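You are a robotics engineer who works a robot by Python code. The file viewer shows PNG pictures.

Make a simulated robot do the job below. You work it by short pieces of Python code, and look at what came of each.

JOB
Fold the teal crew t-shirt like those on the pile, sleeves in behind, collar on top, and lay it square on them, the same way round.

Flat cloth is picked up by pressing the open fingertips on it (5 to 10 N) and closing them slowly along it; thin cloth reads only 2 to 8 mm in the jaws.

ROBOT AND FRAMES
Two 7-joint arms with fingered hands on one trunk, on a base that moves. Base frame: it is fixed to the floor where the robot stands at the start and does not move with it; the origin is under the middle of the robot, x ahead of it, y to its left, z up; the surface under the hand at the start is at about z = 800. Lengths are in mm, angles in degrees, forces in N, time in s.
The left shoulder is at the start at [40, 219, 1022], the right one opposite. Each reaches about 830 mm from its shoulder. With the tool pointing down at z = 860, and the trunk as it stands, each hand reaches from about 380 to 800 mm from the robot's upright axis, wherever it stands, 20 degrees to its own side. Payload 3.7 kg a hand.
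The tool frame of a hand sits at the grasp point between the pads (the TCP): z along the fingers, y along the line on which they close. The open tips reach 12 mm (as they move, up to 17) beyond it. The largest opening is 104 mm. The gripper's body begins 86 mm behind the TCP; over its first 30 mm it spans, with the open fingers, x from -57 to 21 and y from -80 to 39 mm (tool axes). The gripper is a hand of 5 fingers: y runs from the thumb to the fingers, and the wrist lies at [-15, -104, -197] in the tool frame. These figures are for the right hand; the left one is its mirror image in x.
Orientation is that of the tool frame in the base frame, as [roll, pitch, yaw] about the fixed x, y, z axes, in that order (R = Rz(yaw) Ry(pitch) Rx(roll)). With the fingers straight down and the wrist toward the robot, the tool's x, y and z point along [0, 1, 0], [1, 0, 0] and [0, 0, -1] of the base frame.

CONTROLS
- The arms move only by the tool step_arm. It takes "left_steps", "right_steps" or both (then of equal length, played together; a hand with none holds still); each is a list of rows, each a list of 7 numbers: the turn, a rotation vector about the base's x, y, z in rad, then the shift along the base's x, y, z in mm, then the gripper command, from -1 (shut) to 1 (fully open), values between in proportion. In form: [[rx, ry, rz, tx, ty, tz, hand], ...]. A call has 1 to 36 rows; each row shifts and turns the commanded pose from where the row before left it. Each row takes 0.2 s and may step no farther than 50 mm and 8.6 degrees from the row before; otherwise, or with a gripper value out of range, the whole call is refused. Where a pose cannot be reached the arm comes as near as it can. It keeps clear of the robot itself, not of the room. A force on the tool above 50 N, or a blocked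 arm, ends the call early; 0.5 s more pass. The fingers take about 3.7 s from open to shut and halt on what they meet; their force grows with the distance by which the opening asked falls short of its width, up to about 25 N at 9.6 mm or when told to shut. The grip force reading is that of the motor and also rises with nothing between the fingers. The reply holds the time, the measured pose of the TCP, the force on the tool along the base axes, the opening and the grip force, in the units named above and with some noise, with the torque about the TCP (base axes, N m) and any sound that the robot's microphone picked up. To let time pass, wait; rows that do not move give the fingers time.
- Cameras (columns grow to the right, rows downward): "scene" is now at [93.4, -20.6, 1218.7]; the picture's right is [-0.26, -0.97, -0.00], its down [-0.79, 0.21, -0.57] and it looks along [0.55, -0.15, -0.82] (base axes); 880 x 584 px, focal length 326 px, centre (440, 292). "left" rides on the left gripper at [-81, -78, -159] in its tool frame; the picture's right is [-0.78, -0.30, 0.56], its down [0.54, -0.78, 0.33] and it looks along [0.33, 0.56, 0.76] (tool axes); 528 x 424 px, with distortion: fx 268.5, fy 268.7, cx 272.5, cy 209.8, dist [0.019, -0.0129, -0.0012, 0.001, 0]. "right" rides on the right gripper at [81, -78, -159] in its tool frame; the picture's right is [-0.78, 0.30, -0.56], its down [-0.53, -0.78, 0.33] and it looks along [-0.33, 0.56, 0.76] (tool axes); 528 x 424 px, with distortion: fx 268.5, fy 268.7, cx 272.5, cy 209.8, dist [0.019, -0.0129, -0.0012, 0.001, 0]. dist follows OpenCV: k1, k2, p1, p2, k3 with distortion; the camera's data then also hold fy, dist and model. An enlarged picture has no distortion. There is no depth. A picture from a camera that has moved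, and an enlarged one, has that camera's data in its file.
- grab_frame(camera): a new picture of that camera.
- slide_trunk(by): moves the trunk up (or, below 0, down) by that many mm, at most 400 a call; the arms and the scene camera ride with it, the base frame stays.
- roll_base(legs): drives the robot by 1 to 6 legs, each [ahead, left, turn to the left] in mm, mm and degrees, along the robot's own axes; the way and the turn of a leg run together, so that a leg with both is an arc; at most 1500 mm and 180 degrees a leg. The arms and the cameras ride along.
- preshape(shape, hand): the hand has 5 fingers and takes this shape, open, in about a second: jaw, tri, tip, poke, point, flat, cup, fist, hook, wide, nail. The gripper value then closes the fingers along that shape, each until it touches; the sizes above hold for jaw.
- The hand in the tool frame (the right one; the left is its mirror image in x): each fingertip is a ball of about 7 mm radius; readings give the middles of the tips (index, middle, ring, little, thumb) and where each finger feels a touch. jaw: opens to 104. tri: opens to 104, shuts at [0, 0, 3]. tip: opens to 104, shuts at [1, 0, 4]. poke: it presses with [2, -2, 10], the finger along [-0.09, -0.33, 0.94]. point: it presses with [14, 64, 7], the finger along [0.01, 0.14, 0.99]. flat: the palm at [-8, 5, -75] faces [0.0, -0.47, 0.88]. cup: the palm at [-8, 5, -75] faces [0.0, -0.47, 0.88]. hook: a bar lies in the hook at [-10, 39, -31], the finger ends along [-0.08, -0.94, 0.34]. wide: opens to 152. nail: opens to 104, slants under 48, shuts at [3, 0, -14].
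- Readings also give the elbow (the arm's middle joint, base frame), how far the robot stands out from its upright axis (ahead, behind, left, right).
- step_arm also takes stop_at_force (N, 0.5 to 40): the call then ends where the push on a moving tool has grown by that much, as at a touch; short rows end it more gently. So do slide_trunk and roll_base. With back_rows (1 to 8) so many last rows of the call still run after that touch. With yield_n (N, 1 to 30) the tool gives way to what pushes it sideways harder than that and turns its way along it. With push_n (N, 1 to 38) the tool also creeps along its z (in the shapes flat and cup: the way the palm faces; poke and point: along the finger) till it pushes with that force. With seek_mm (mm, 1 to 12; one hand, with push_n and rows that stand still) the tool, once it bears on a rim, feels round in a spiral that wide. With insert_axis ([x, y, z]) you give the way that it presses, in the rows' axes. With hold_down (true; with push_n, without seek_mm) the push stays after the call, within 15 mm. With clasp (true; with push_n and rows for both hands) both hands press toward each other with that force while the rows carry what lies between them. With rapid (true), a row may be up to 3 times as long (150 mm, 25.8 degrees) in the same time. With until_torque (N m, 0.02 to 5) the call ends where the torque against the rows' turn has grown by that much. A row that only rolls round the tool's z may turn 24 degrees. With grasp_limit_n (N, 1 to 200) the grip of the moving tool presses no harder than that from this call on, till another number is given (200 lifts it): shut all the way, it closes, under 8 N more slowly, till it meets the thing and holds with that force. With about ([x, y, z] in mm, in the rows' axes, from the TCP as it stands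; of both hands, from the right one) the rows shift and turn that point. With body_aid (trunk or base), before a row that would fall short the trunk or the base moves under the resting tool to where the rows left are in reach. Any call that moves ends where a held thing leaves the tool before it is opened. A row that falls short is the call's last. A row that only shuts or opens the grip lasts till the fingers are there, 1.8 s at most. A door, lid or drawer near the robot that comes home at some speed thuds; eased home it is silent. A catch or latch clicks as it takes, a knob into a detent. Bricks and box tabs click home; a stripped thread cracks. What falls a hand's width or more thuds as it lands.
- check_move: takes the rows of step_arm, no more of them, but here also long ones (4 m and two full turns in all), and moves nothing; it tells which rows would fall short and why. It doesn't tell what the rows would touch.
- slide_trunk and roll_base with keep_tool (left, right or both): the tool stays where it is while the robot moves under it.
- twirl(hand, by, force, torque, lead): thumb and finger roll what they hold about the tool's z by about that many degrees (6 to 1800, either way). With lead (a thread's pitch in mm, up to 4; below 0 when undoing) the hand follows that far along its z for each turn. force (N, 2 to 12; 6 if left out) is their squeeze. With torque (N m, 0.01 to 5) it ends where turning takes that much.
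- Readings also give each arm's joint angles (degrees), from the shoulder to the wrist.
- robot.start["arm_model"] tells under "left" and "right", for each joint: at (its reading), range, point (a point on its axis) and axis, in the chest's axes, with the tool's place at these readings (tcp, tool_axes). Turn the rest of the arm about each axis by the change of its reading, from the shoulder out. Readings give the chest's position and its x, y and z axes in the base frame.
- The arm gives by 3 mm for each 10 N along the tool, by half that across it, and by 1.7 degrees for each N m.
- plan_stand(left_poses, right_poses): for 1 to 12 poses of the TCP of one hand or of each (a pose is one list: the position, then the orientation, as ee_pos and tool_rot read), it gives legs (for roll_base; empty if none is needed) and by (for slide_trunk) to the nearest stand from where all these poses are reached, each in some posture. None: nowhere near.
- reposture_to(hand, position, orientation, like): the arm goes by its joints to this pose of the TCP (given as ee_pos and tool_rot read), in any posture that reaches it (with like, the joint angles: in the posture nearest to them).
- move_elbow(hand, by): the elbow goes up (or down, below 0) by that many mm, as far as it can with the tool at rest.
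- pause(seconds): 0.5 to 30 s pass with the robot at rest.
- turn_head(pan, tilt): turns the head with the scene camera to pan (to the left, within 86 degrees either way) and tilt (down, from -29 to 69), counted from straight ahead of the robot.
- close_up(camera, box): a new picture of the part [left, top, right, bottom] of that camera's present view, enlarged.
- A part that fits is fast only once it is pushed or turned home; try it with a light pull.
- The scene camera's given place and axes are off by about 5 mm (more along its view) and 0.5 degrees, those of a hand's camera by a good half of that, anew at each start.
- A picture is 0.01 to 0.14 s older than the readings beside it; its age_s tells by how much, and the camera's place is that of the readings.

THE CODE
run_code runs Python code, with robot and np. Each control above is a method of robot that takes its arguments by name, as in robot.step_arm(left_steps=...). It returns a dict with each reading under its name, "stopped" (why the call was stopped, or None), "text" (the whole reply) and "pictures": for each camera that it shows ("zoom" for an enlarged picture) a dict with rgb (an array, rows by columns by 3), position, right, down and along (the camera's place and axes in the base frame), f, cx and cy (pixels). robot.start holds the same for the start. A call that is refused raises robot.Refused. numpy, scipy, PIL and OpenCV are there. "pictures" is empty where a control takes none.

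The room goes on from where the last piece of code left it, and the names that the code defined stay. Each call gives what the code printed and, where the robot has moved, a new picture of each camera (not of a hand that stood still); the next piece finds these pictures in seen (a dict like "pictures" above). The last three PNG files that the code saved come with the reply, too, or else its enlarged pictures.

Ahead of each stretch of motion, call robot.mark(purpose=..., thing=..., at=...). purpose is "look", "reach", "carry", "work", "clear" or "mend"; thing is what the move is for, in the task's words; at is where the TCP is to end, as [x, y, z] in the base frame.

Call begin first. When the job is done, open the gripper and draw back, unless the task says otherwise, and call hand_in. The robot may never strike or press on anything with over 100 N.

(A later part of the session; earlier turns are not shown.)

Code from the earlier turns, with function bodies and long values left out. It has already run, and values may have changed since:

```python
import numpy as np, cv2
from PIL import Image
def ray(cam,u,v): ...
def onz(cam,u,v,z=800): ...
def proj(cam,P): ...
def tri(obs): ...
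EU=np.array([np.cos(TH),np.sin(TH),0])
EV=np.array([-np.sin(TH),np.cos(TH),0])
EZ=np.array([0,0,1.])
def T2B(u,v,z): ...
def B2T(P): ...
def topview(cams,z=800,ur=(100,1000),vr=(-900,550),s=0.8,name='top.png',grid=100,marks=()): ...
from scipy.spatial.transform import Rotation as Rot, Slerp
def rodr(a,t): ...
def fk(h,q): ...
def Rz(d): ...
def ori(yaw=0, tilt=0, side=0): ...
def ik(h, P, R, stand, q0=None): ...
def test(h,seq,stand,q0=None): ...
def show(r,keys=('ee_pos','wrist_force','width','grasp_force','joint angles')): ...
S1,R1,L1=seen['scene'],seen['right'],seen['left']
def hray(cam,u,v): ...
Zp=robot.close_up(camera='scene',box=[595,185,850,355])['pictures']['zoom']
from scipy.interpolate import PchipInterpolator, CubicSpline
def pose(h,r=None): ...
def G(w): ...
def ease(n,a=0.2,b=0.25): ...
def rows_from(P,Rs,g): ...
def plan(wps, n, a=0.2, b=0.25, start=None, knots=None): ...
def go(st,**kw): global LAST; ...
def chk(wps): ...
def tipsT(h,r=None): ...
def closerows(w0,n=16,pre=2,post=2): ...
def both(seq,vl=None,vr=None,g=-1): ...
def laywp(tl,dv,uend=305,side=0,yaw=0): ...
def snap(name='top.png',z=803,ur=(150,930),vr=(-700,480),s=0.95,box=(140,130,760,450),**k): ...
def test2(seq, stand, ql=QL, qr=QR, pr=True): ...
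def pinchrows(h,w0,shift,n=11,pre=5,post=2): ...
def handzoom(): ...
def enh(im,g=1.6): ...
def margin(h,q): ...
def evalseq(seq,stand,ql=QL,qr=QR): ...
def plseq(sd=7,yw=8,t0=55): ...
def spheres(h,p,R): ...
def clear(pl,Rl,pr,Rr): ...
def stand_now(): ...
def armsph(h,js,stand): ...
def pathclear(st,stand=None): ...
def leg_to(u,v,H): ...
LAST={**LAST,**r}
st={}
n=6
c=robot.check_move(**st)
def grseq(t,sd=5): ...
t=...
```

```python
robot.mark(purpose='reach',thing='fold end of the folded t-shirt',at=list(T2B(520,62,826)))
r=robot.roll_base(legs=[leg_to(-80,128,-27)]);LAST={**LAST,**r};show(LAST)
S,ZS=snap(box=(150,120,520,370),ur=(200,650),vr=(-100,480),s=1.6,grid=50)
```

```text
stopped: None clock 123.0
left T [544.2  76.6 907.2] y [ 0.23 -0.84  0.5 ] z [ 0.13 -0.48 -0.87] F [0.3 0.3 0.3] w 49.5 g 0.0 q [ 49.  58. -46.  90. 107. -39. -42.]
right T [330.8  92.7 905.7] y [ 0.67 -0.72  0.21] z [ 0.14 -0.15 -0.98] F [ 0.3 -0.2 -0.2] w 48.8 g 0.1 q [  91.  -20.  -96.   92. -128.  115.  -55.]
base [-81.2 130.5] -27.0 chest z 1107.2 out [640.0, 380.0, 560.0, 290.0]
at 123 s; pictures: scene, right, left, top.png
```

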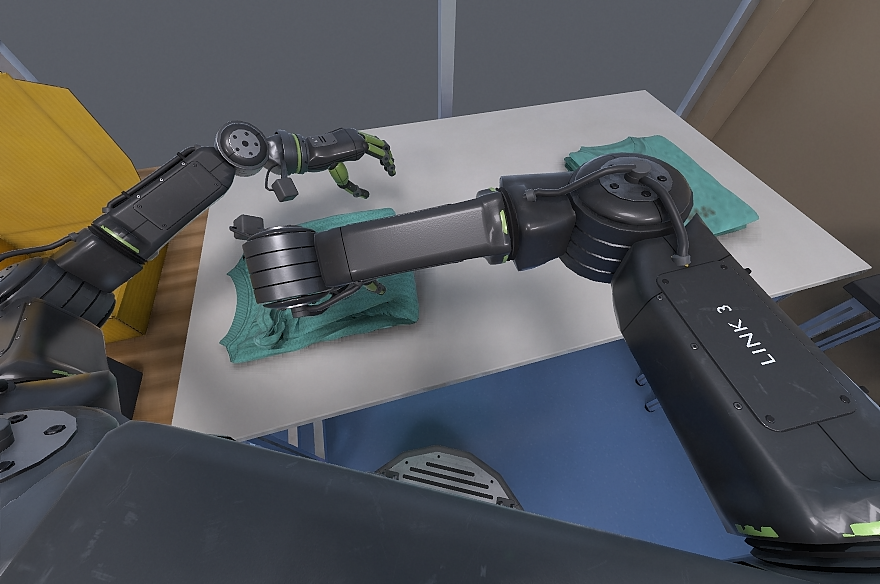

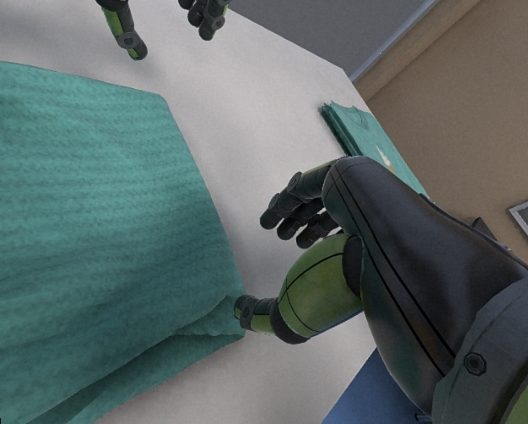

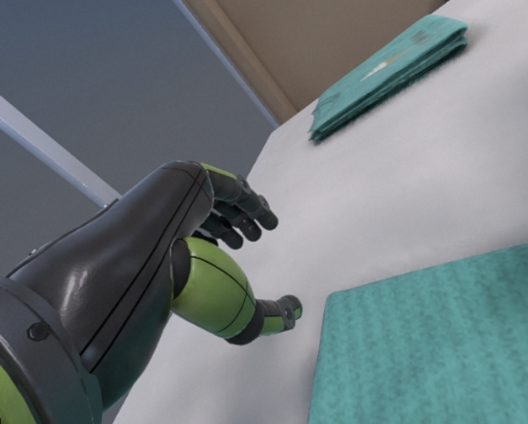

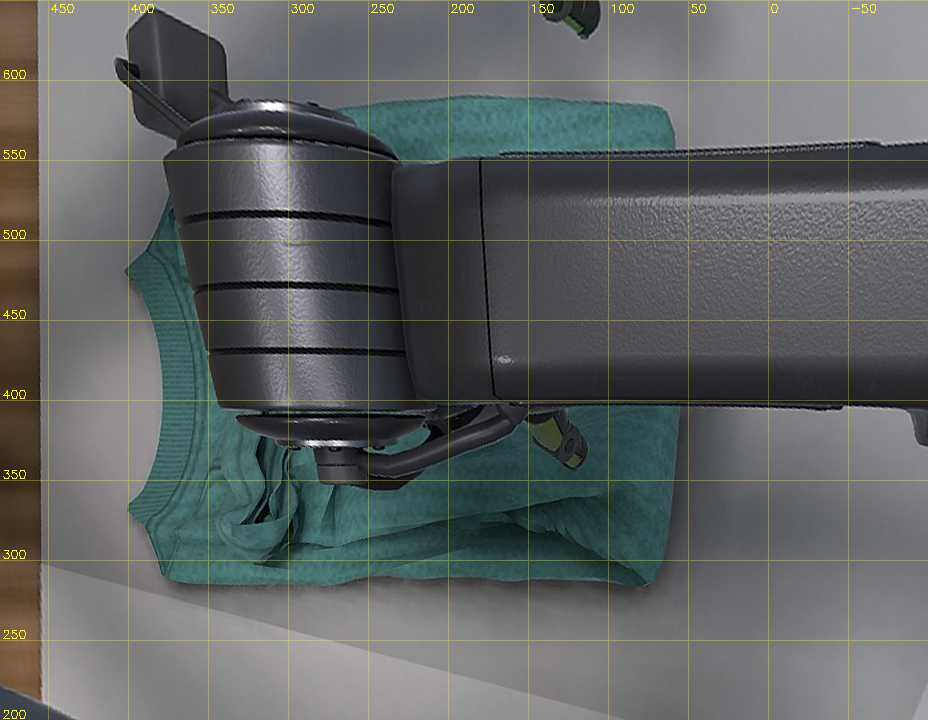

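```python
OGL=ori(-86,-35,-6);OGR=ori(-90,-35,7)
st=plan({'left':[(535,40,905,ori(-82,-5,-3),G(56)),(522,35,868,OGL,G(60))],'right':[(322,48,900,ori(-70,-14,4),G(56)),(318,40,868,OGR,G(60))]},13,a=0.25,b=0.3)
pc_=pathclear(st);c=robot.check_move(**st);t=c['text'].split('fingertips')[0];print(min(pc_),t[:300])
if 'every row' in t and min(pc_)[0]>10:
    r=go(st);S,ZS=snap(box=(150,120,520,370),ur=(200,650),vr=(-100,480),s=1.6,grid=50)
```

```text
(26, 0, 0) every row is in reach
left 
stopped: None clock 126.1
left T [521.6  35.4 868.1] y [-0.01 -0.82 -0.57] z [-0.13  0.56 -0.82] F [0.7 0.3 0. ] w 58.2 g 0.0 q [ 84.  16. -77.  41.  84. -94. -34.]
right T [317.4  40.4 867.8] y [ 0.07 -0.82 -0.56] z [ 0.09  0.57 -0.82] F [-1.1 -0.5  0.1] w 60.3 g 0.1 q [  86.    7.  -89.   98. -102.   90.  -26.]
base [-81.2 130.5] -27.0 chest z 1107.6 out [680.0, 380.0, 360.0, 290.0]
at 126 s; pictures: scene, right, left, top.png
```

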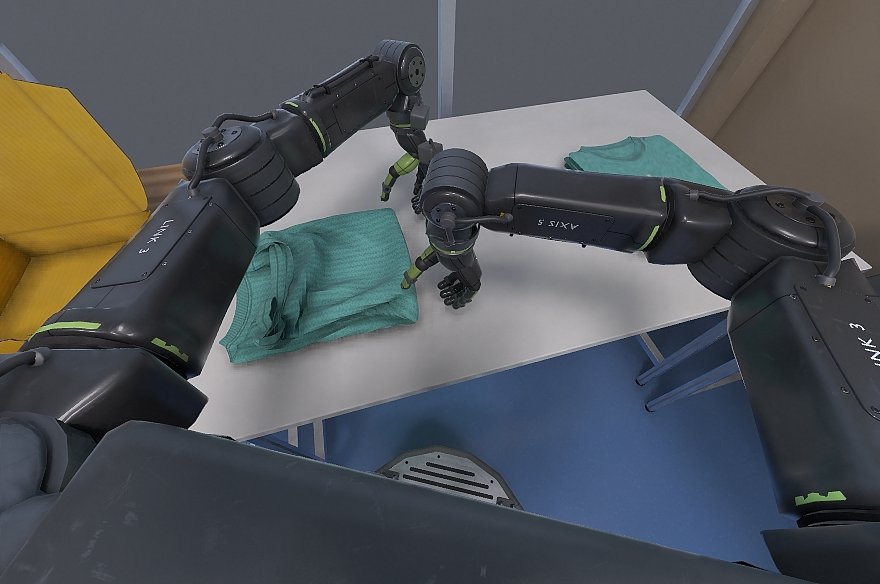

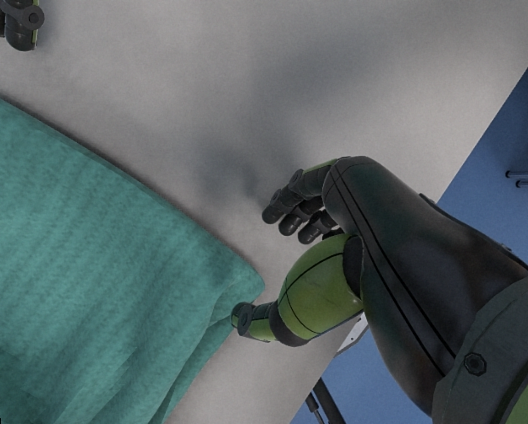

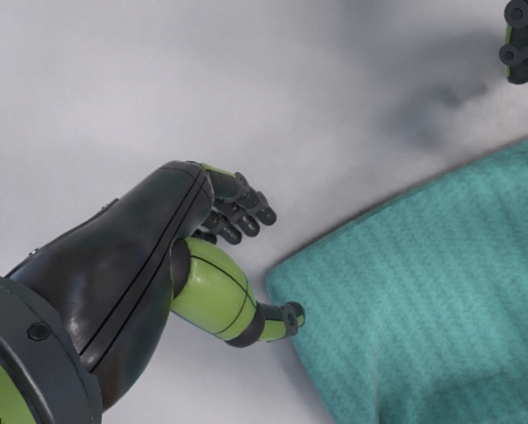

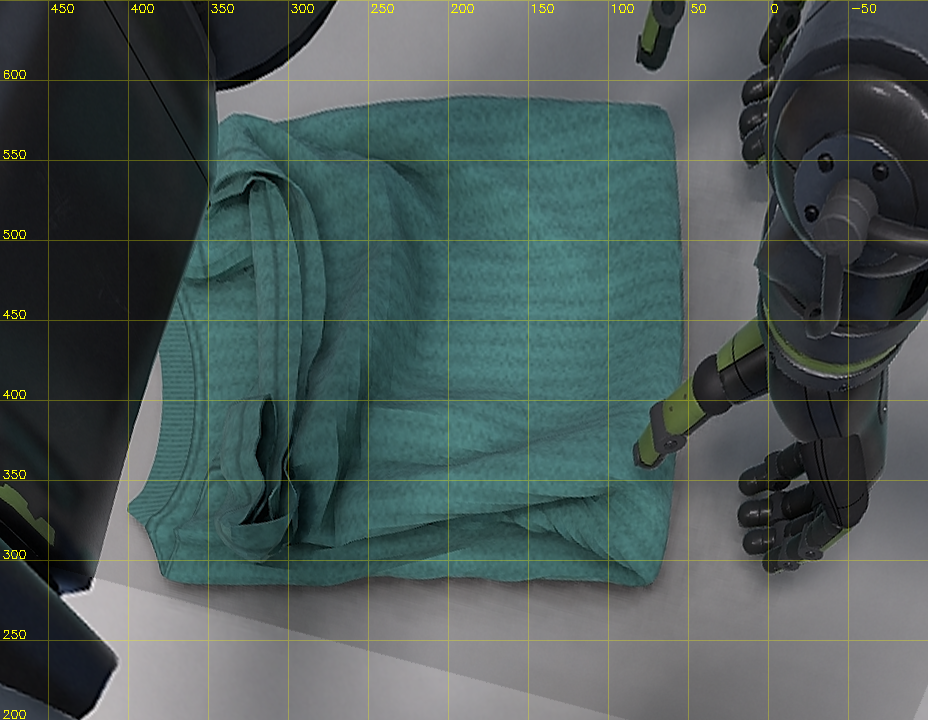

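```python
Lc,Rc,Sc=seen['left'],seen['right'],seen['scene']
print(B2T(Lc['position']).round(),B2T(Rc['position']).round(),B2T(Sc['position']).round())
a=topview([Lc],z=818,ur=(250,600),vr=(-20,220),s=2.2,name=None,grid=50,marks=tipsT('left'))
b_=topview([Rc],z=818,ur=(250,600),vr=(-20,220),s=2.2,name=None,grid=50,marks=tipsT('right'))
Image.fromarray(np.hstack([a,b_])).save('h.png')
ZA=robot.close_up(camera='scene',box=[320,195,500,345])['pictures']['zoom'];Image.fromarray(enh(ZA['rgb'],1.3)).save('a.png')
for nm,o in [('far corner',[(Sc,393,210),(Lc,267,275)]),('near corner',[(Sc,416,322),(Rc,264,287)])]:
    p,e=tri(o);print(nm,B2T(p).round(),e)
print(np.round(tipsT('left')),np.round(tipsT('right')))
```

```text
[ 462.    5. 1052.] [ 378.   15. 1052.] [  12.  103. 1304.]
far corner [557.  58. 815.] [array([2.4, 0.8]), array([0.5, 5.7])]
near corner [285.  74. 804.] [array([-0.3, -0. ]), array([ 0.5, -0.4])]
[[515.   7. 845.]
 [532.   9. 843.]
 [550.   7. 844.]
 [565.  -1. 851.]
 [522.  68. 888.]] [[326.  13. 844.]
 [310.  12. 841.]
 [292.  11. 844.]
 [278.   1. 850.]
 [316.  73. 887.]]
at 126 s; pictures: h.png, a.png
```

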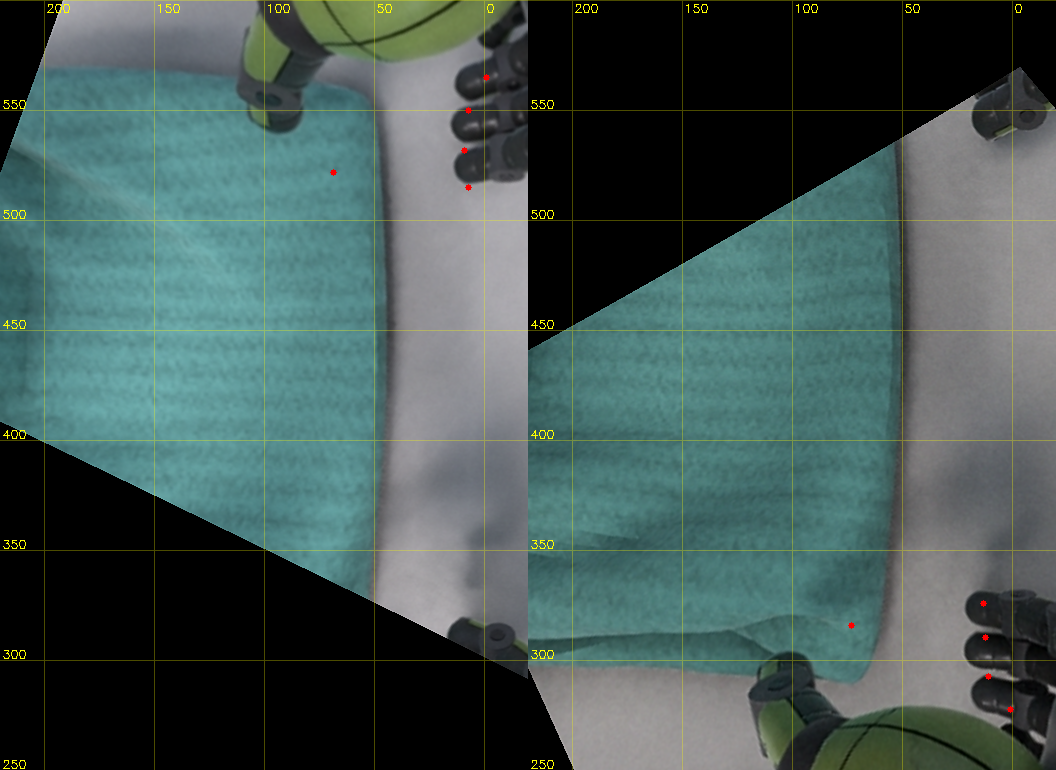

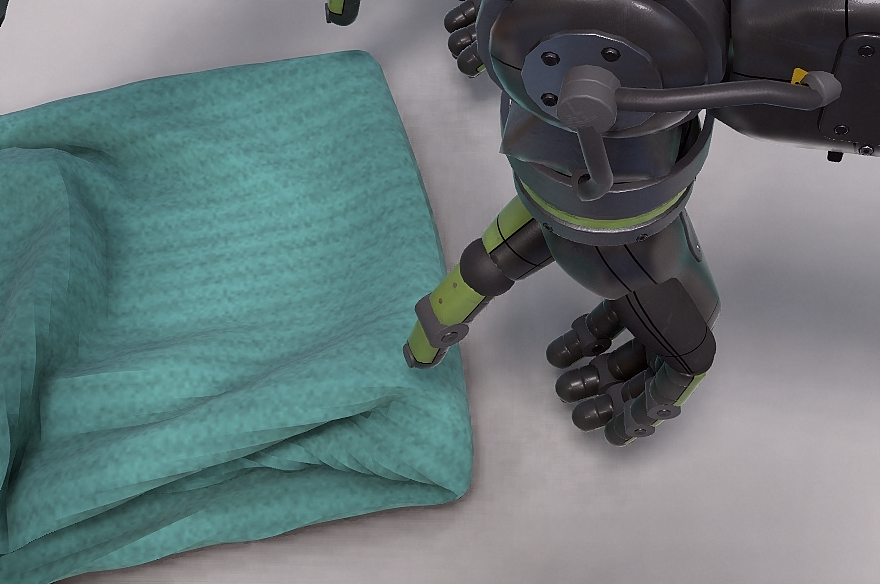

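```python
OGL=ori(-86,-40,-6);OGR=ori(-90,-40,7)
st=plan({'left':[(525,46,838,OGL,G(44)),(526,61,830.5,OGL,G(44))],'right':[(324,57,840,OGR,G(44)),(325,73,833,OGR,G(44))]},8,a=0.25,b=0.5)
pc_=pathclear(st);c=robot.check_move(**st);t=c['text'].split('fingertips')[0];print(min(pc_),t[:300])
if 'every row' in t and min(pc_)[0]>10:
    r=go(st);print(np.round(tipsT('left')),np.round(tipsT('right')));handzoom()
    ZA=robot.close_up(camera='scene',box=[320,195,500,345])['pictures']['zoom'];Image.fromarray(enh(ZA['rgb'],1.3)).save('a.png')
```

```text
(29, 0, 0) every row is in reach
left 
stopped: None clock 127.8
left T [526.6  61.  830.8] y [-0.01 -0.77 -0.64] z [-0.12  0.64 -0.76] F [ 0.6  0.3 -0.3] w 43.7 g 0.1 q [ 81.  15. -79.  38.  81. -94. -37.]
right T [325.6  72.8 833. ] y [ 0.08 -0.76 -0.64] z [ 0.1   0.64 -0.76] F [-1.2 -0.2  0.3] w 42.1 g 0.1 q [  80.    4.  -90.   95. -105.   84.  -26.]
base [-81.2 130.5] -27.0 chest z 1107.6 out [680.0, 380.0, 350.0, 280.0]
[[521.  41. 810.]
 [537.  42. 809.]
 [553.  41. 808.]
 [570.  32. 816.]
 [527.  86. 847.]] [[334.  53. 812.]
 [317.  54. 810.]
 [300.  50. 810.]
 [285.  41. 817.]
 [322.  97. 850.]]
at 128 s; pictures: scene, right, left, h.png, a.png
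```

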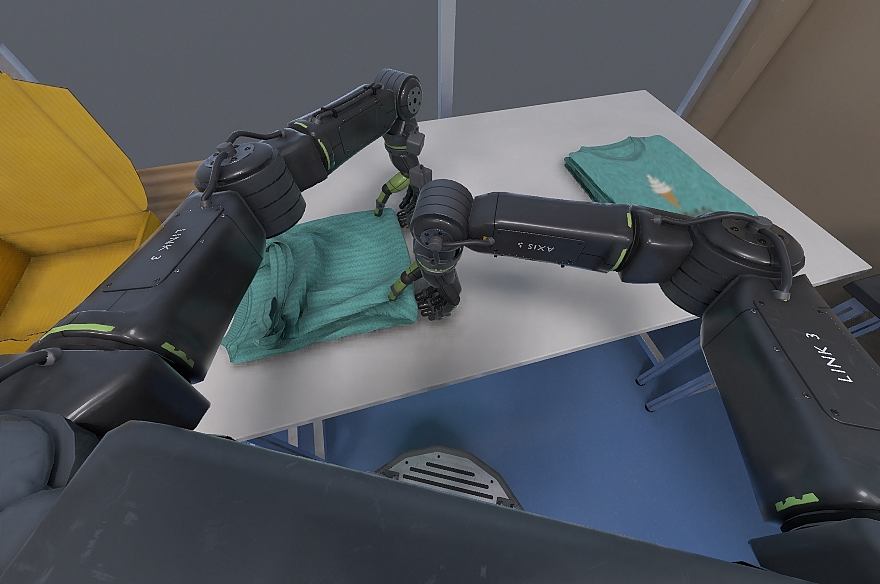

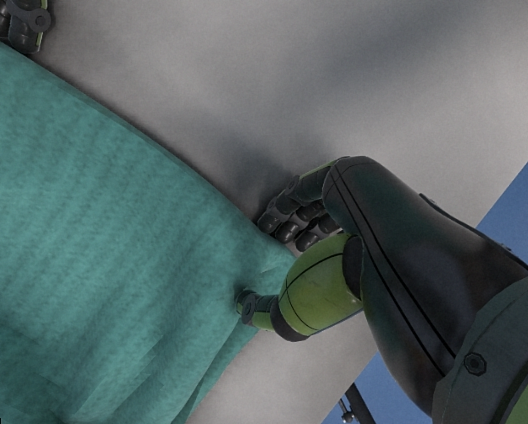

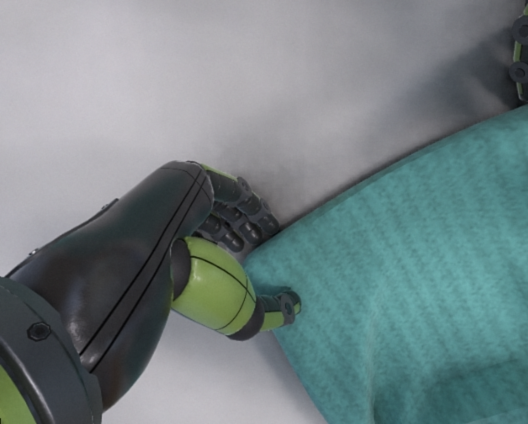

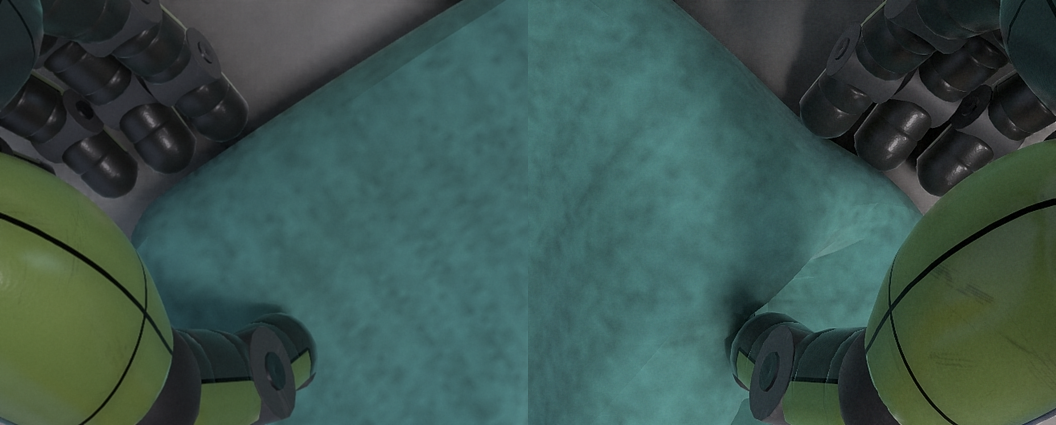

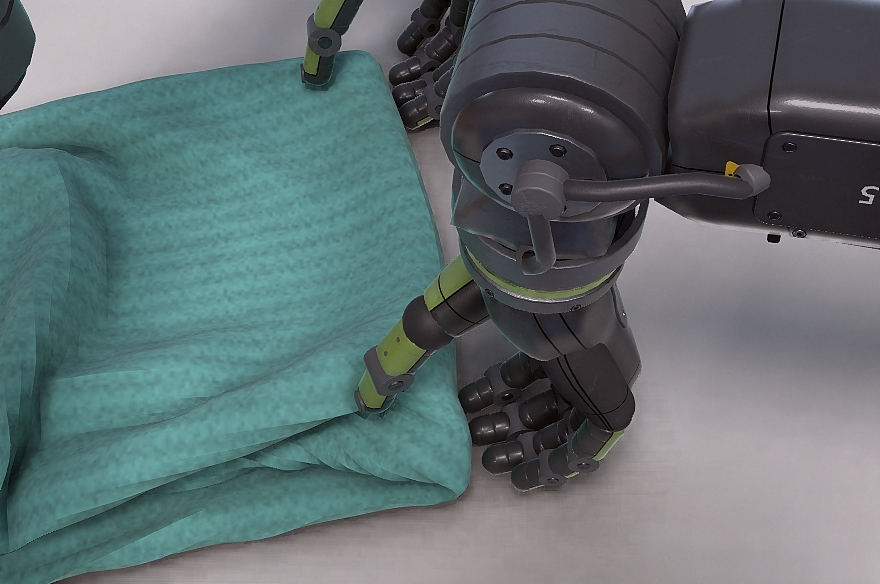

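```python
robot.mark(purpose='work',thing='fold end of the folded t-shirt',at=list(T2B(526,68,821)))
n=12;st={}
for h in ('left','right'):
    st[h+'_steps']=[[0,0,0,*[float(x) for x in T2B(0,7/n,(-9.5/9 if 1<=i<10 else 0))],G(44*(1-(i+1)/n))] for i in range(n)]+[[0,0,0,0,0,0,-1]]*3
r=go(st);print(np.round(tipsT('left')),np.round(tipsT('right')));print(r['left_fingertips'],r['right_fingertips']);handzoom()
ZA=robot.close_up(camera='scene',box=[320,195,500,345])['pictures']['zoom'];Image.fromarray(enh(ZA['rgb'],1.3)).save('a.png')
```

```text
stopped: None clock 131.5
left T [526.2  68.9 821. ] y [-0.01 -0.77 -0.64] z [-0.13  0.64 -0.76] F [ 0.3 -0.3  0.4] w 9.4 g 25.6 q [ 80.  17. -79.  40.  80. -93. -36.]
right T [326.2  80.4 824.1] y [ 0.08 -0.76 -0.64] z [ 0.1   0.64 -0.76] F [-0.9 -0.4  0.6] w 5.5 g 25.1 q [  79.    3.  -91.   94. -106.   83.  -25.]
base [-81.2 130.5] -27.0 chest z 1107.6 out [680.0, 380.0, 360.0, 280.0]
[[520.  60. 810.]
 [536.  61. 810.]
 [554.  65. 811.]
 [570.  57. 820.]
 [524.  70. 823.]] [[331.  76. 814.]
 [316.  76. 813.]
 [299.  77. 815.]
 [283.  68. 823.]
 [327.  85. 826.]]
[[-6.0, 13.8, 4.1], [10.7, 13.2, 2.4], [28.1, 8.8, 1.3], [42.8, 8.8, -12.2], [-2.6, -2.7, -0.5]] [[3.8, 10.4, 5.2], [-11.4, 9.6, 4.2], [-27.9, 6.0, 1.7], [-42.9, 6.8, -12.0], [0.7, -4.9, 1.4]]
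at 132 s; pictures: scene, right, left, h.png, a.png
```

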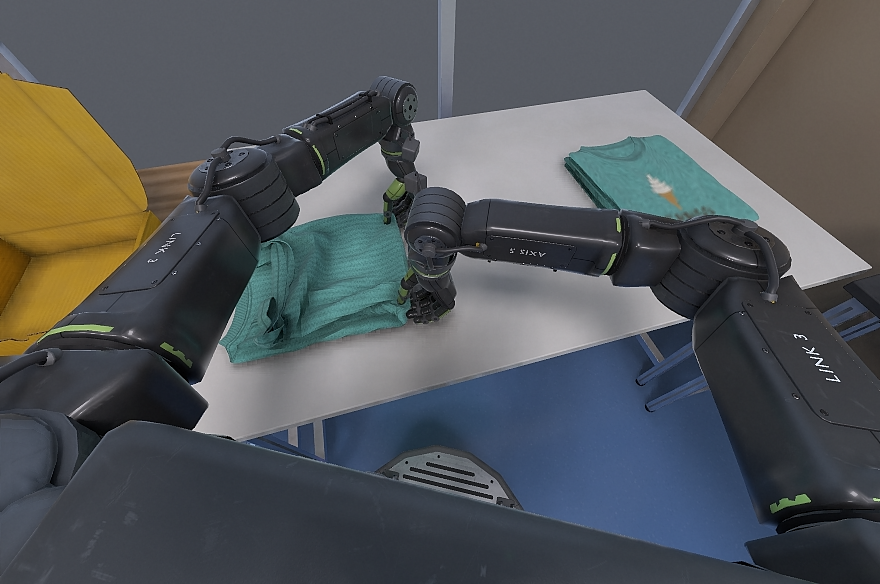

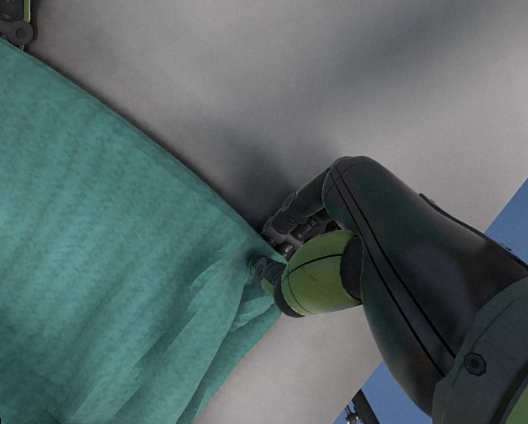

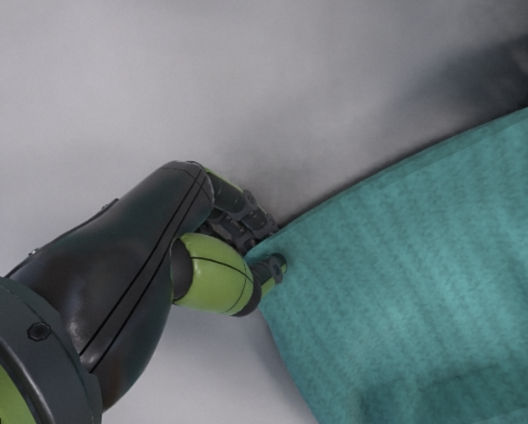

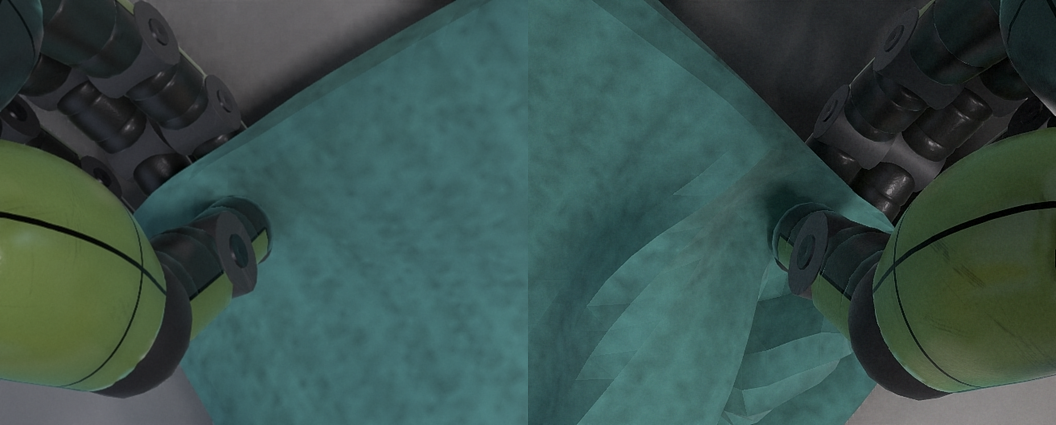

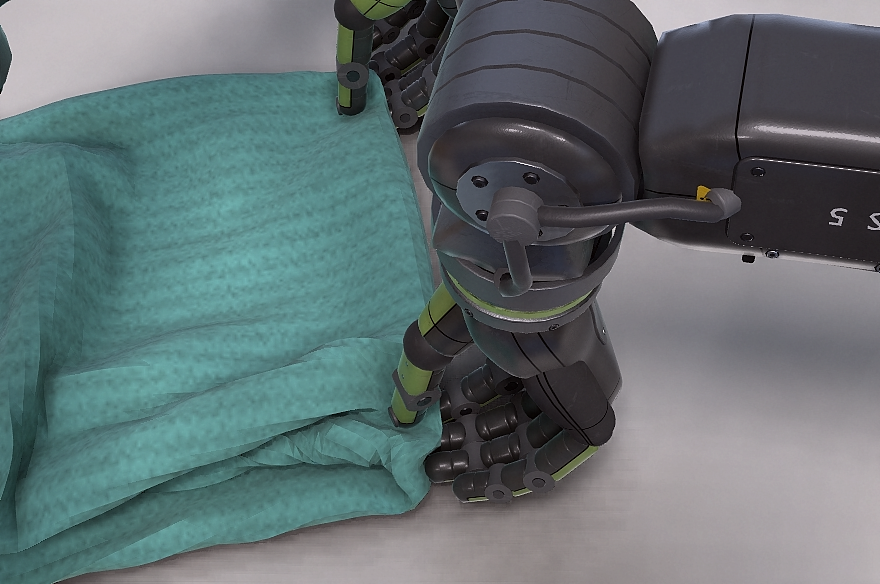

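```python
robot.mark(purpose='carry',thing='folded t-shirt',at=list(T2B(331,-419,855)))
st=plan({'left':[(526,74,850,ori(-86,-36,-6),-1),(526,110,1010,ori(-84,-12,-6),-1)],'right':[(325,83,853,ori(-90,-36,7),-1),(324,112,1013,ori(-80,-16,7),-1)]},12,a=0.4,b=0.25)
pc_=pathclear(st);c=robot.check_move(**st);t=c['text'].split('fingertips')[0];print(min(pc_),t[:300])
if 'every row' in t and min(pc_)[0]>10:
    r=go(st);handzoom()
```

```text
(28, 0, 0) every row is in reach
left 
stopped: None clock 134.5
left T [ 526.1  111.1 1009.9] y [ 0.08 -0.98 -0.21] z [-0.12  0.19 -0.97] F [-0.2  0.3 -0.4] w 8.7 g 25.7 q [ 89.  42. -63.  68.  97. -95. -28.]
right T [ 323.8  113.  1012. ] y [ 0.2  -0.94 -0.28] z [ 0.06  0.3  -0.95] F [-0.3 -0.5 -0.8] w 3.9 g 24.6 q [117. -15. -92.  80. -80. 100. -32.]
base [-81.2 130.5] -27.0 chest z 1106.7 out [630.0, 380.0, 490.0, 280.0]
at 135 s; pictures: scene, right, left, h.png
```

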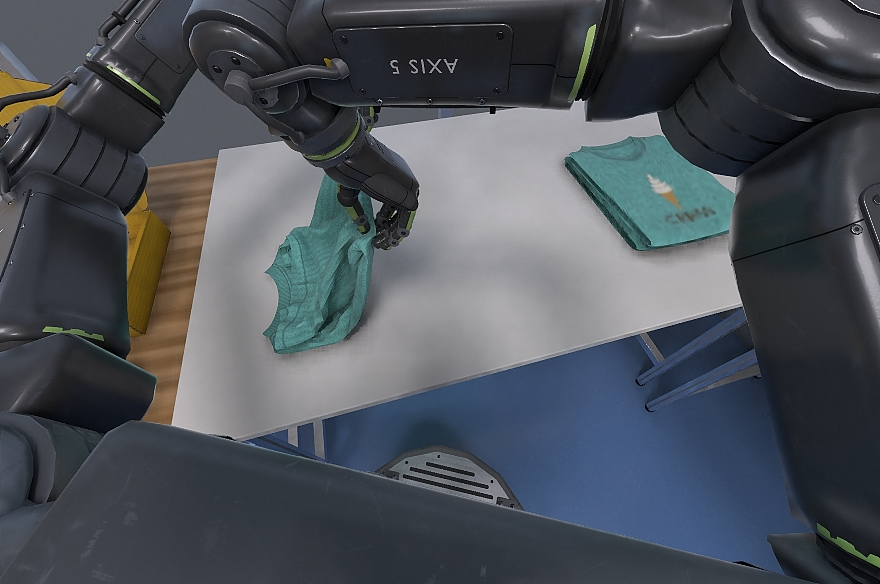

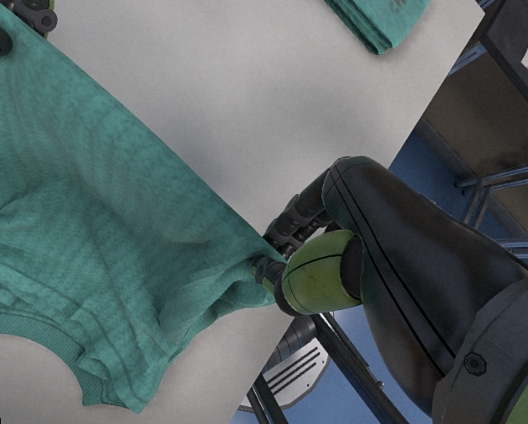

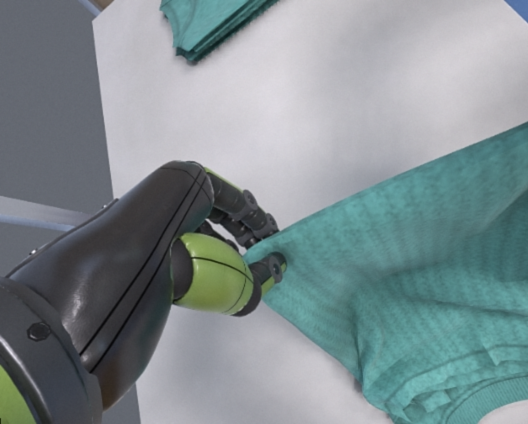

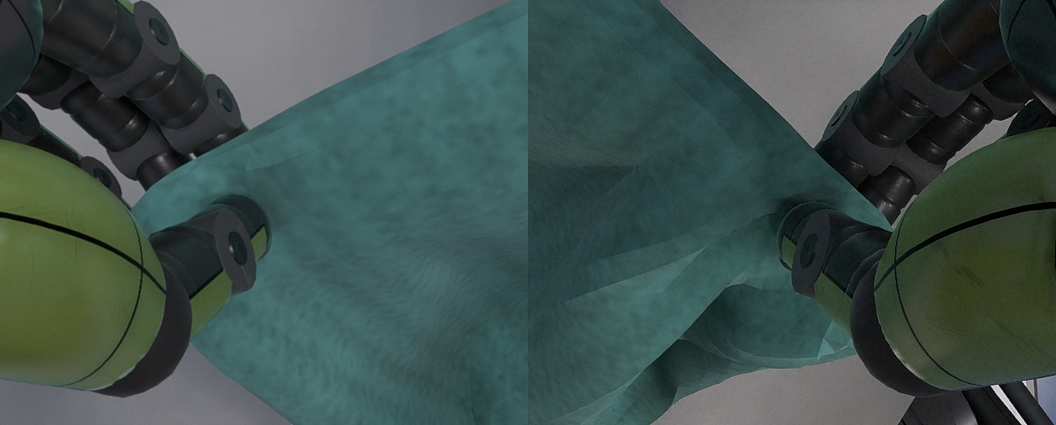

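```python
def pairplan(wps,n,a=0.2,b=0.25,g=-1):
    # wps rows: cu,cv,z,phi,half,tiltL,tiltR,yawoffL,yawoffR,sideL,sideR ; first row is the present state
    W=np.array(wps,float);seg=np.linalg.norm(np.diff(W[:,:3],axis=0),axis=1)+1.8*np.abs(np.diff(W[:,3]));kn=np.r_[0,np.cumsum(seg)]/seg.sum()
    X=PchipInterpolator(kn,W)(np.clip(ease(n,a,b),0,1));out={}
    for h,s,k in (('left',1,0),('right',-1,1)):
        P=[T2B(x[0]+s*x[4]*np.cos(np.radians(x[3])),x[1]+s*x[4]*np.sin(np.radians(x[3])),x[2]+(2 if k else 0)) for x in X]
        Rs=[ori(-90+x[3]+x[7+k],x[5+k],x[9+k]) for x in X]
        p0,R0_=pose(h);e=np.linalg.norm(p0-P[0]);ea=np.degrees(Rot.from_matrix(R0_@Rs[0].T).magnitude())
        if e>4 or ea>2: print('start mismatch',h,e,ea)
        P[0],Rs[0]=p0,R0_
        out[h+'_steps']=rows_from(P,Rs,[g]*len(P));A=np.array(out[h+'_steps'])
        m1=np.linalg.norm(A[:,3:6],axis=1).max();m2=np.degrees(np.linalg.norm(A[:,:3],axis=1).max())
        if m1>49.5 or m2>8.5: print('LIMIT',h,m1,m2)
    return out
W0=[425,112,1010,-0.5,101.2,-12,-16,6.5,10.5,-6,7]
wps=[W0,[432,100,1150,3,101.2,2,-2,2,16,-6,7],[480,20,1215,25,101.2,20,16,-2,12,-6,7],[570,-110,1225,52,101.2,38,36,-5,8,-6,7],[640,-228,1225,77,101.2,52,52,-5,6,-6,7]]
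st=pairplan(wps,30,a=0.12,b=0.3)
pc_=pathclear(st);c=robot.check_move(**st);t=c['text'].split('fingertips')[0];print(min(pc_),t[:500])
```

```text
(29, 0, 0) right hand would fall short: row 7, 30 (row 7: the arm would meet the robot's body; short by 20.0 mm and 3.0 degrees; another posture of the arm reaches the last pose; with body_aid the robot looks for a place from which the rows are in reach)
left
at 135 s; pictures: scene
```

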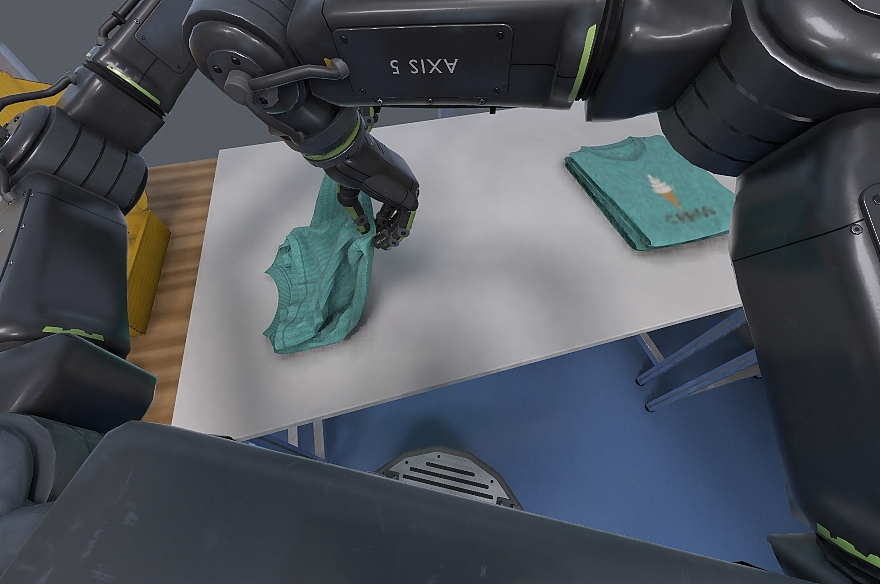

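```python
for v1,tl,ce,yr in [(60,52,(630,-220),2),(45,55,(620,-215),0),(45,48,(620,-215),-4),(30,60,(620,-215),0)]:
    wps=[W0,[436,v1,1150,4,101.2,0,-6,2,18,-6,7],[485,-20,1215,26,101.2,20,14,-2,13,-6,7],[565,-125,1225,52,101.2,38,34,-5,8,-6,7],[ce[0],ce[1],1225,77,101.2,tl,tl,-5,yr,-6,7]]
    st=pairplan(wps,30,a=0.12,b=0.3)
    pc_=pathclear(st);c=robot.check_move(**st);t=c['text'].split('fingertips')[0];print(v1,tl,ce,yr,min(pc_),t[:200])
    if 'every row' in t: break
```

```text
60 52 (630, -220) 2 (17, 0, 0) every row is in reach
left
at 135 s; pictures: scene
```

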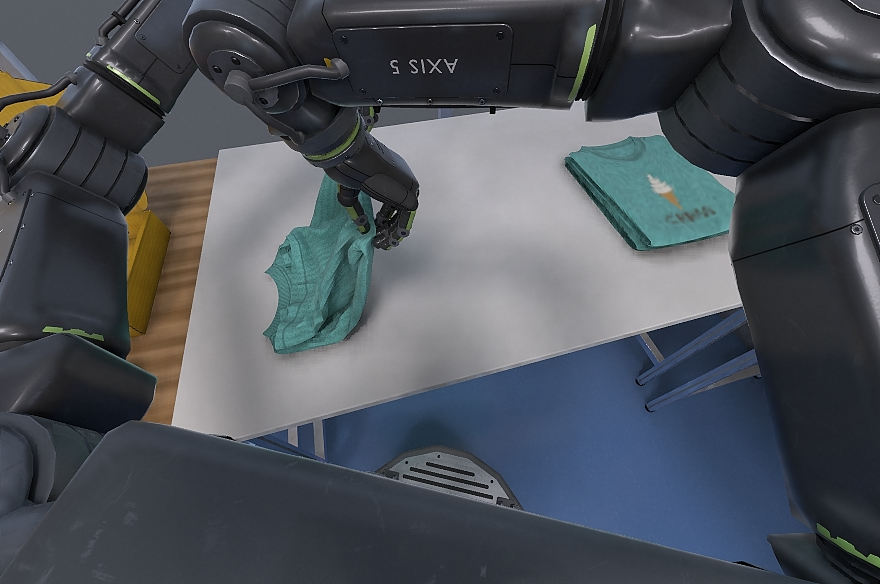

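```python
r=go(st);WNOW=wps[-1]
ZA=robot.close_up(camera='scene',box=[330,0,630,200])['pictures']['zoom'];Image.fromarray(enh(ZA['rgb'],1.2)).save('a.png')
```

```text
stopped: None clock 141.5
left T [ 653.2 -124.2 1224.5] y [ 0.61 -0.11  0.78] z [ 0.73 -0.3  -0.61] F [ 0.  -1.2 -0.6] w 6.9 g 25.5 q [ 97.  14. -69.  62.  10. -60.  69.]
right T [ 607.7 -321.1 1227.8] y [ 0.58 -0.21  0.78] z [ 0.79 -0.08 -0.61] F [ 0.2  0.6 -0.9] w 1.4 g 24.8 q [ 111.   12. -107.   36. -104.   12. -138.]
base [-81.2 130.5] -27.0 chest z 1107.7 out [840.0, 380.0, 360.0, 340.0]
at 142 s; pictures: scene, right, left, a.png
```

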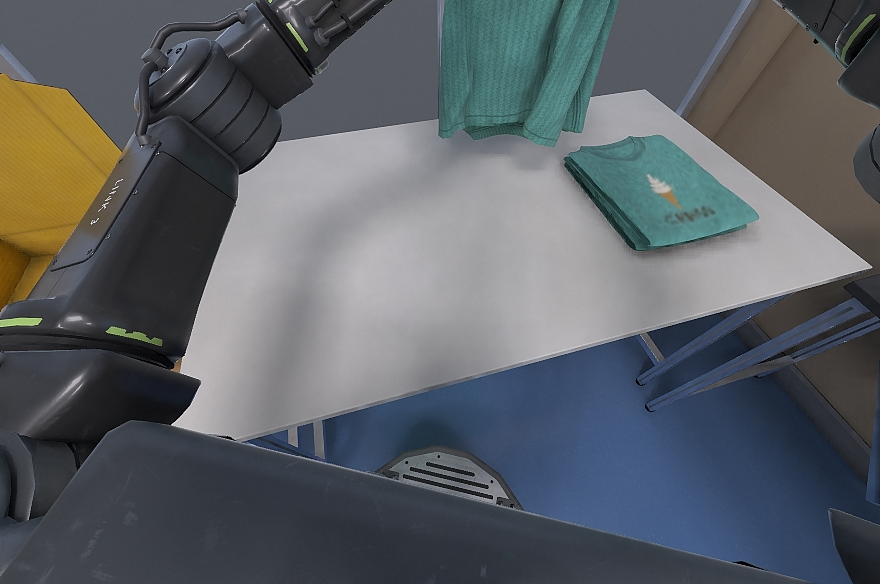

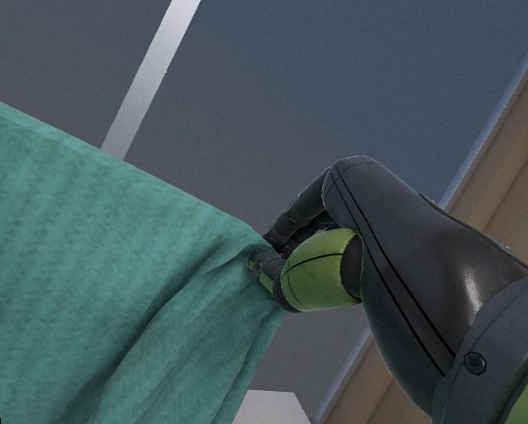

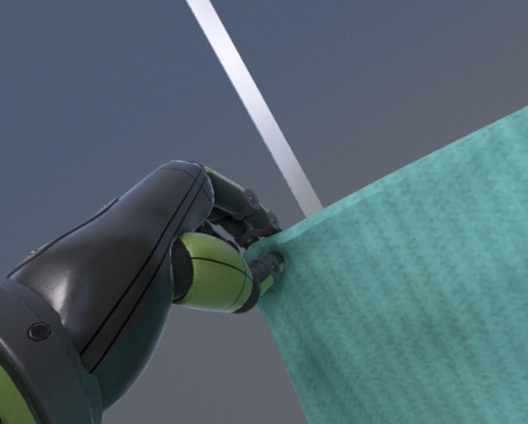

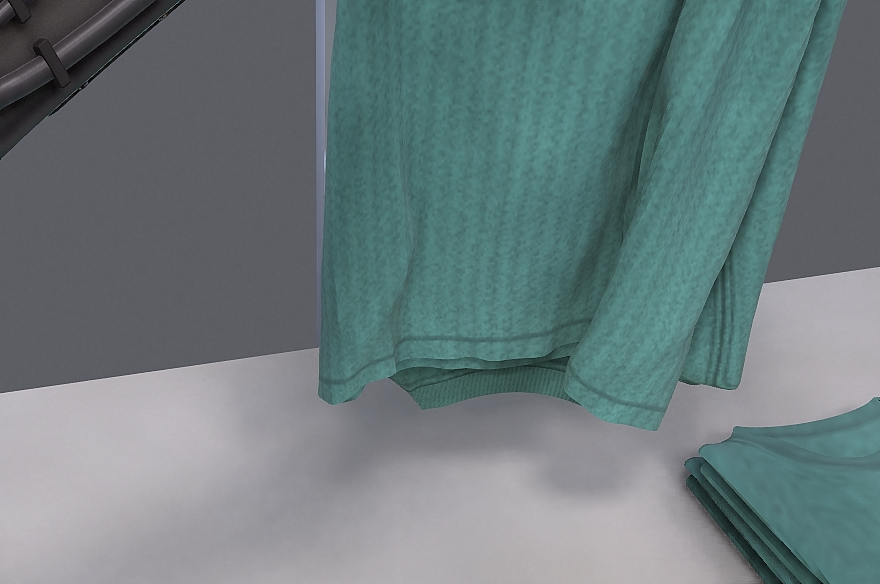

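```python
lg=leg_to(-78,-333,-14);print(lg)
r=robot.roll_base(legs=[lg]);LAST={**LAST,**r};show(LAST)
r=robot.turn_head(pan=-2,tilt=42);LAST={**LAST,**r}
ZA=robot.close_up(camera='scene',box=[280,50,620,420])['pictures']['zoom'];Image.fromarray(enh(ZA['rgb'],1.2)).save('a.png')
```

```text
[165.62381395526012, -433.96280009435696, 13.000000000000004]
stopped: None clock 145.2
left T [ 694.8 -410.2 1224.3] y [0.62 0.03 0.78] z [ 0.78 -0.13 -0.62] F [ 0.3 -1.1 -0.7] w 6.4 g 24.8 q [ 97.  14. -69.  61.  10. -61.  69.]
right T [ 695.4 -612.4 1227.7] y [ 0.62 -0.07  0.78] z [ 0.79  0.1  -0.61] F [-0.   0.4 -0.7] w 1.4 g 25.2 q [ 111.   12. -107.   36. -104.   12. -138.]
base [ -81.2 -323.3] -13.9 chest z 1107.5 out [840.0, 380.0, 350.0, 340.0]
at 147 s; pictures: scene, right, left, a.png
```

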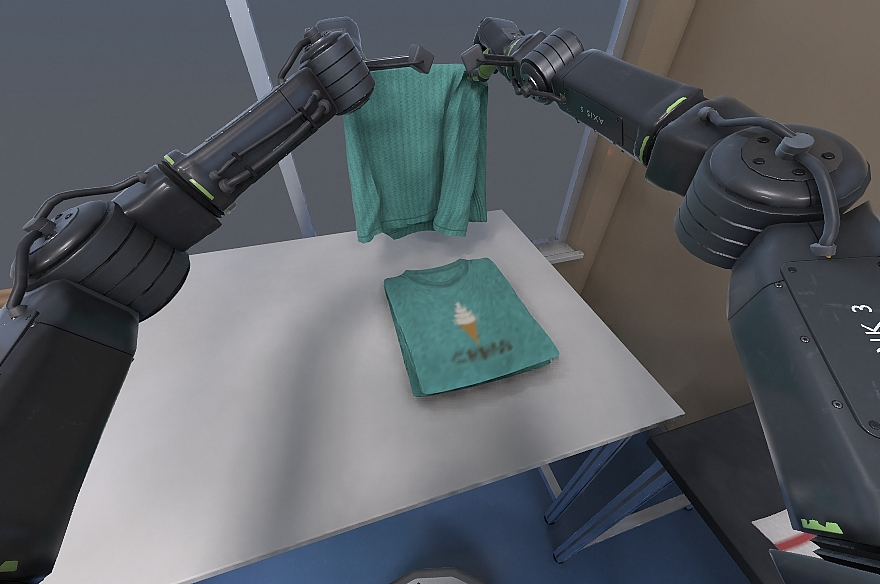

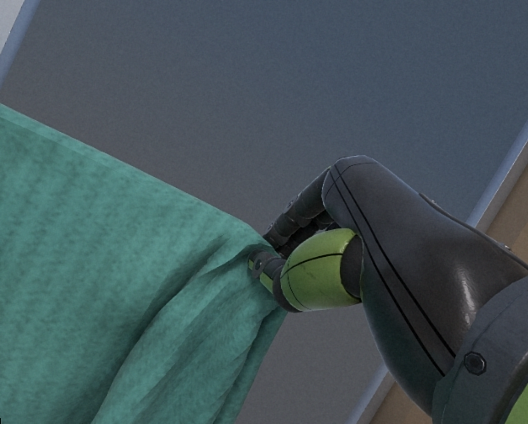

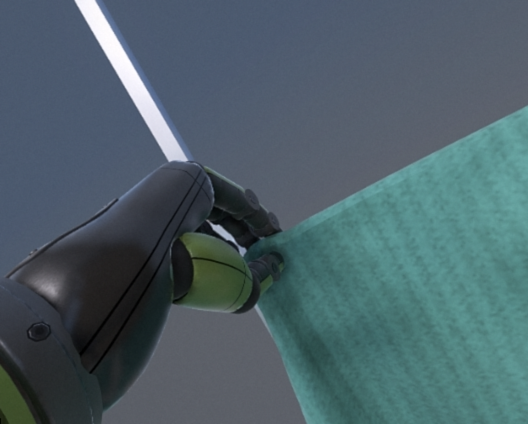

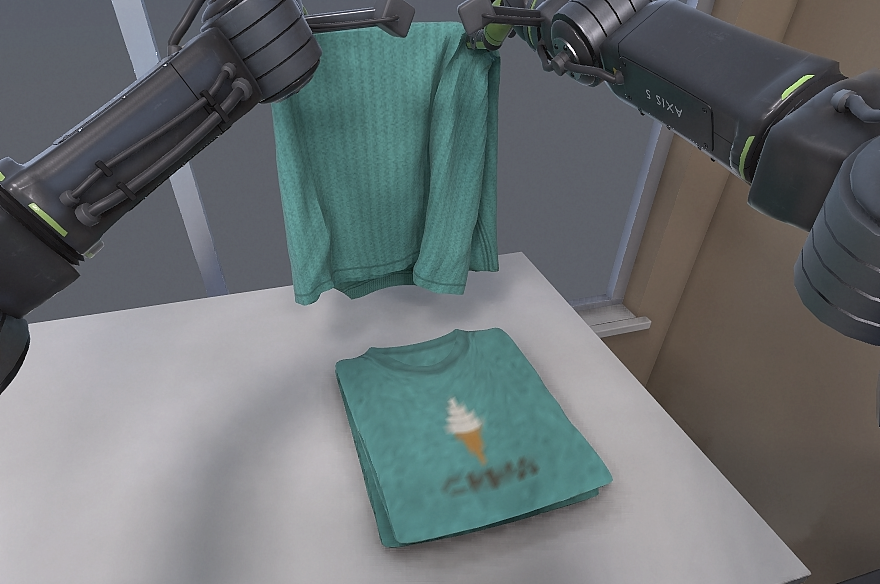

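```python
Sc=seen['scene']
ZH=robot.close_up(camera='scene',box=[320,50,520,260])['pictures']['zoom']
ZP=robot.close_up(camera='scene',box=[360,245,580,405])['pictures']['zoom']
def frontview(cams,u=705,zr=(800,1260),vr=(-720,-320),s=1.7,grid=50):
    zs=np.arange(zr[1],zr[0],-1/s);vs=np.arange(vr[1],vr[0],-1/s);Z,V=np.meshgrid(zs,vs,indexing='ij')
    P=u*EU+V[...,None]*EV+Z[...,None]*EZ;out=np.zeros(Z.shape+(3,),np.uint8)
    for cam in cams:
        q=np.nan_to_num(proj(cam,P),nan=-10).astype(np.float32);im=cv2.remap(cam['rgb'],q[...,0],q[...,1],cv2.INTER_CUBIC);h,w=cam['rgb'].shape[:2]
        ok=(q[...,0]>=0)&(q[...,0]<=w-1)&(q[...,1]>=0)&(q[...,1]<=h-1);out[ok]=im[ok]
    ov=out.copy()
    for z_ in range(zr[0],zr[1],grid): r_=int((zr[1]-z_)*s);cv2.line(ov,(0,r_),(out.shape[1],r_),(255,255,0),1);cv2.putText(out,str(z_),(2,r_-2),0,0.4,(255,255,0),1)
    for v in range(int(np.ceil(vr[0]/grid))*grid,vr[1],grid): c_=int((vr[1]-v)*s);cv2.line(ov,(c_,0),(c_,out.shape[0]),(255,255,0),1);cv2.putText(out,str(v),(c_+2,12),0,0.4,(255,255,0),1)
    return cv2.addWeighted(out,0.7,ov,0.3,0)
Image.fromarray(frontview([Sc,ZH])).save('f.png')
a=topview([Sc,ZP],z=828,ur=(270,720),vr=(-700,-340),s=1.5,name=None,grid=50)
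b_=topview([S1,Zp],z=828,ur=(270,720),vr=(-700,-340),s=1.5,name=None,grid=50)
Image.fromarray(np.hstack([a,b_])).save('p.png')
Image.fromarray(enh(ZH['rgb'],1.3)).save('a.png')
```

```text
at 147 s; pictures: f.png, p.png, a.png
```

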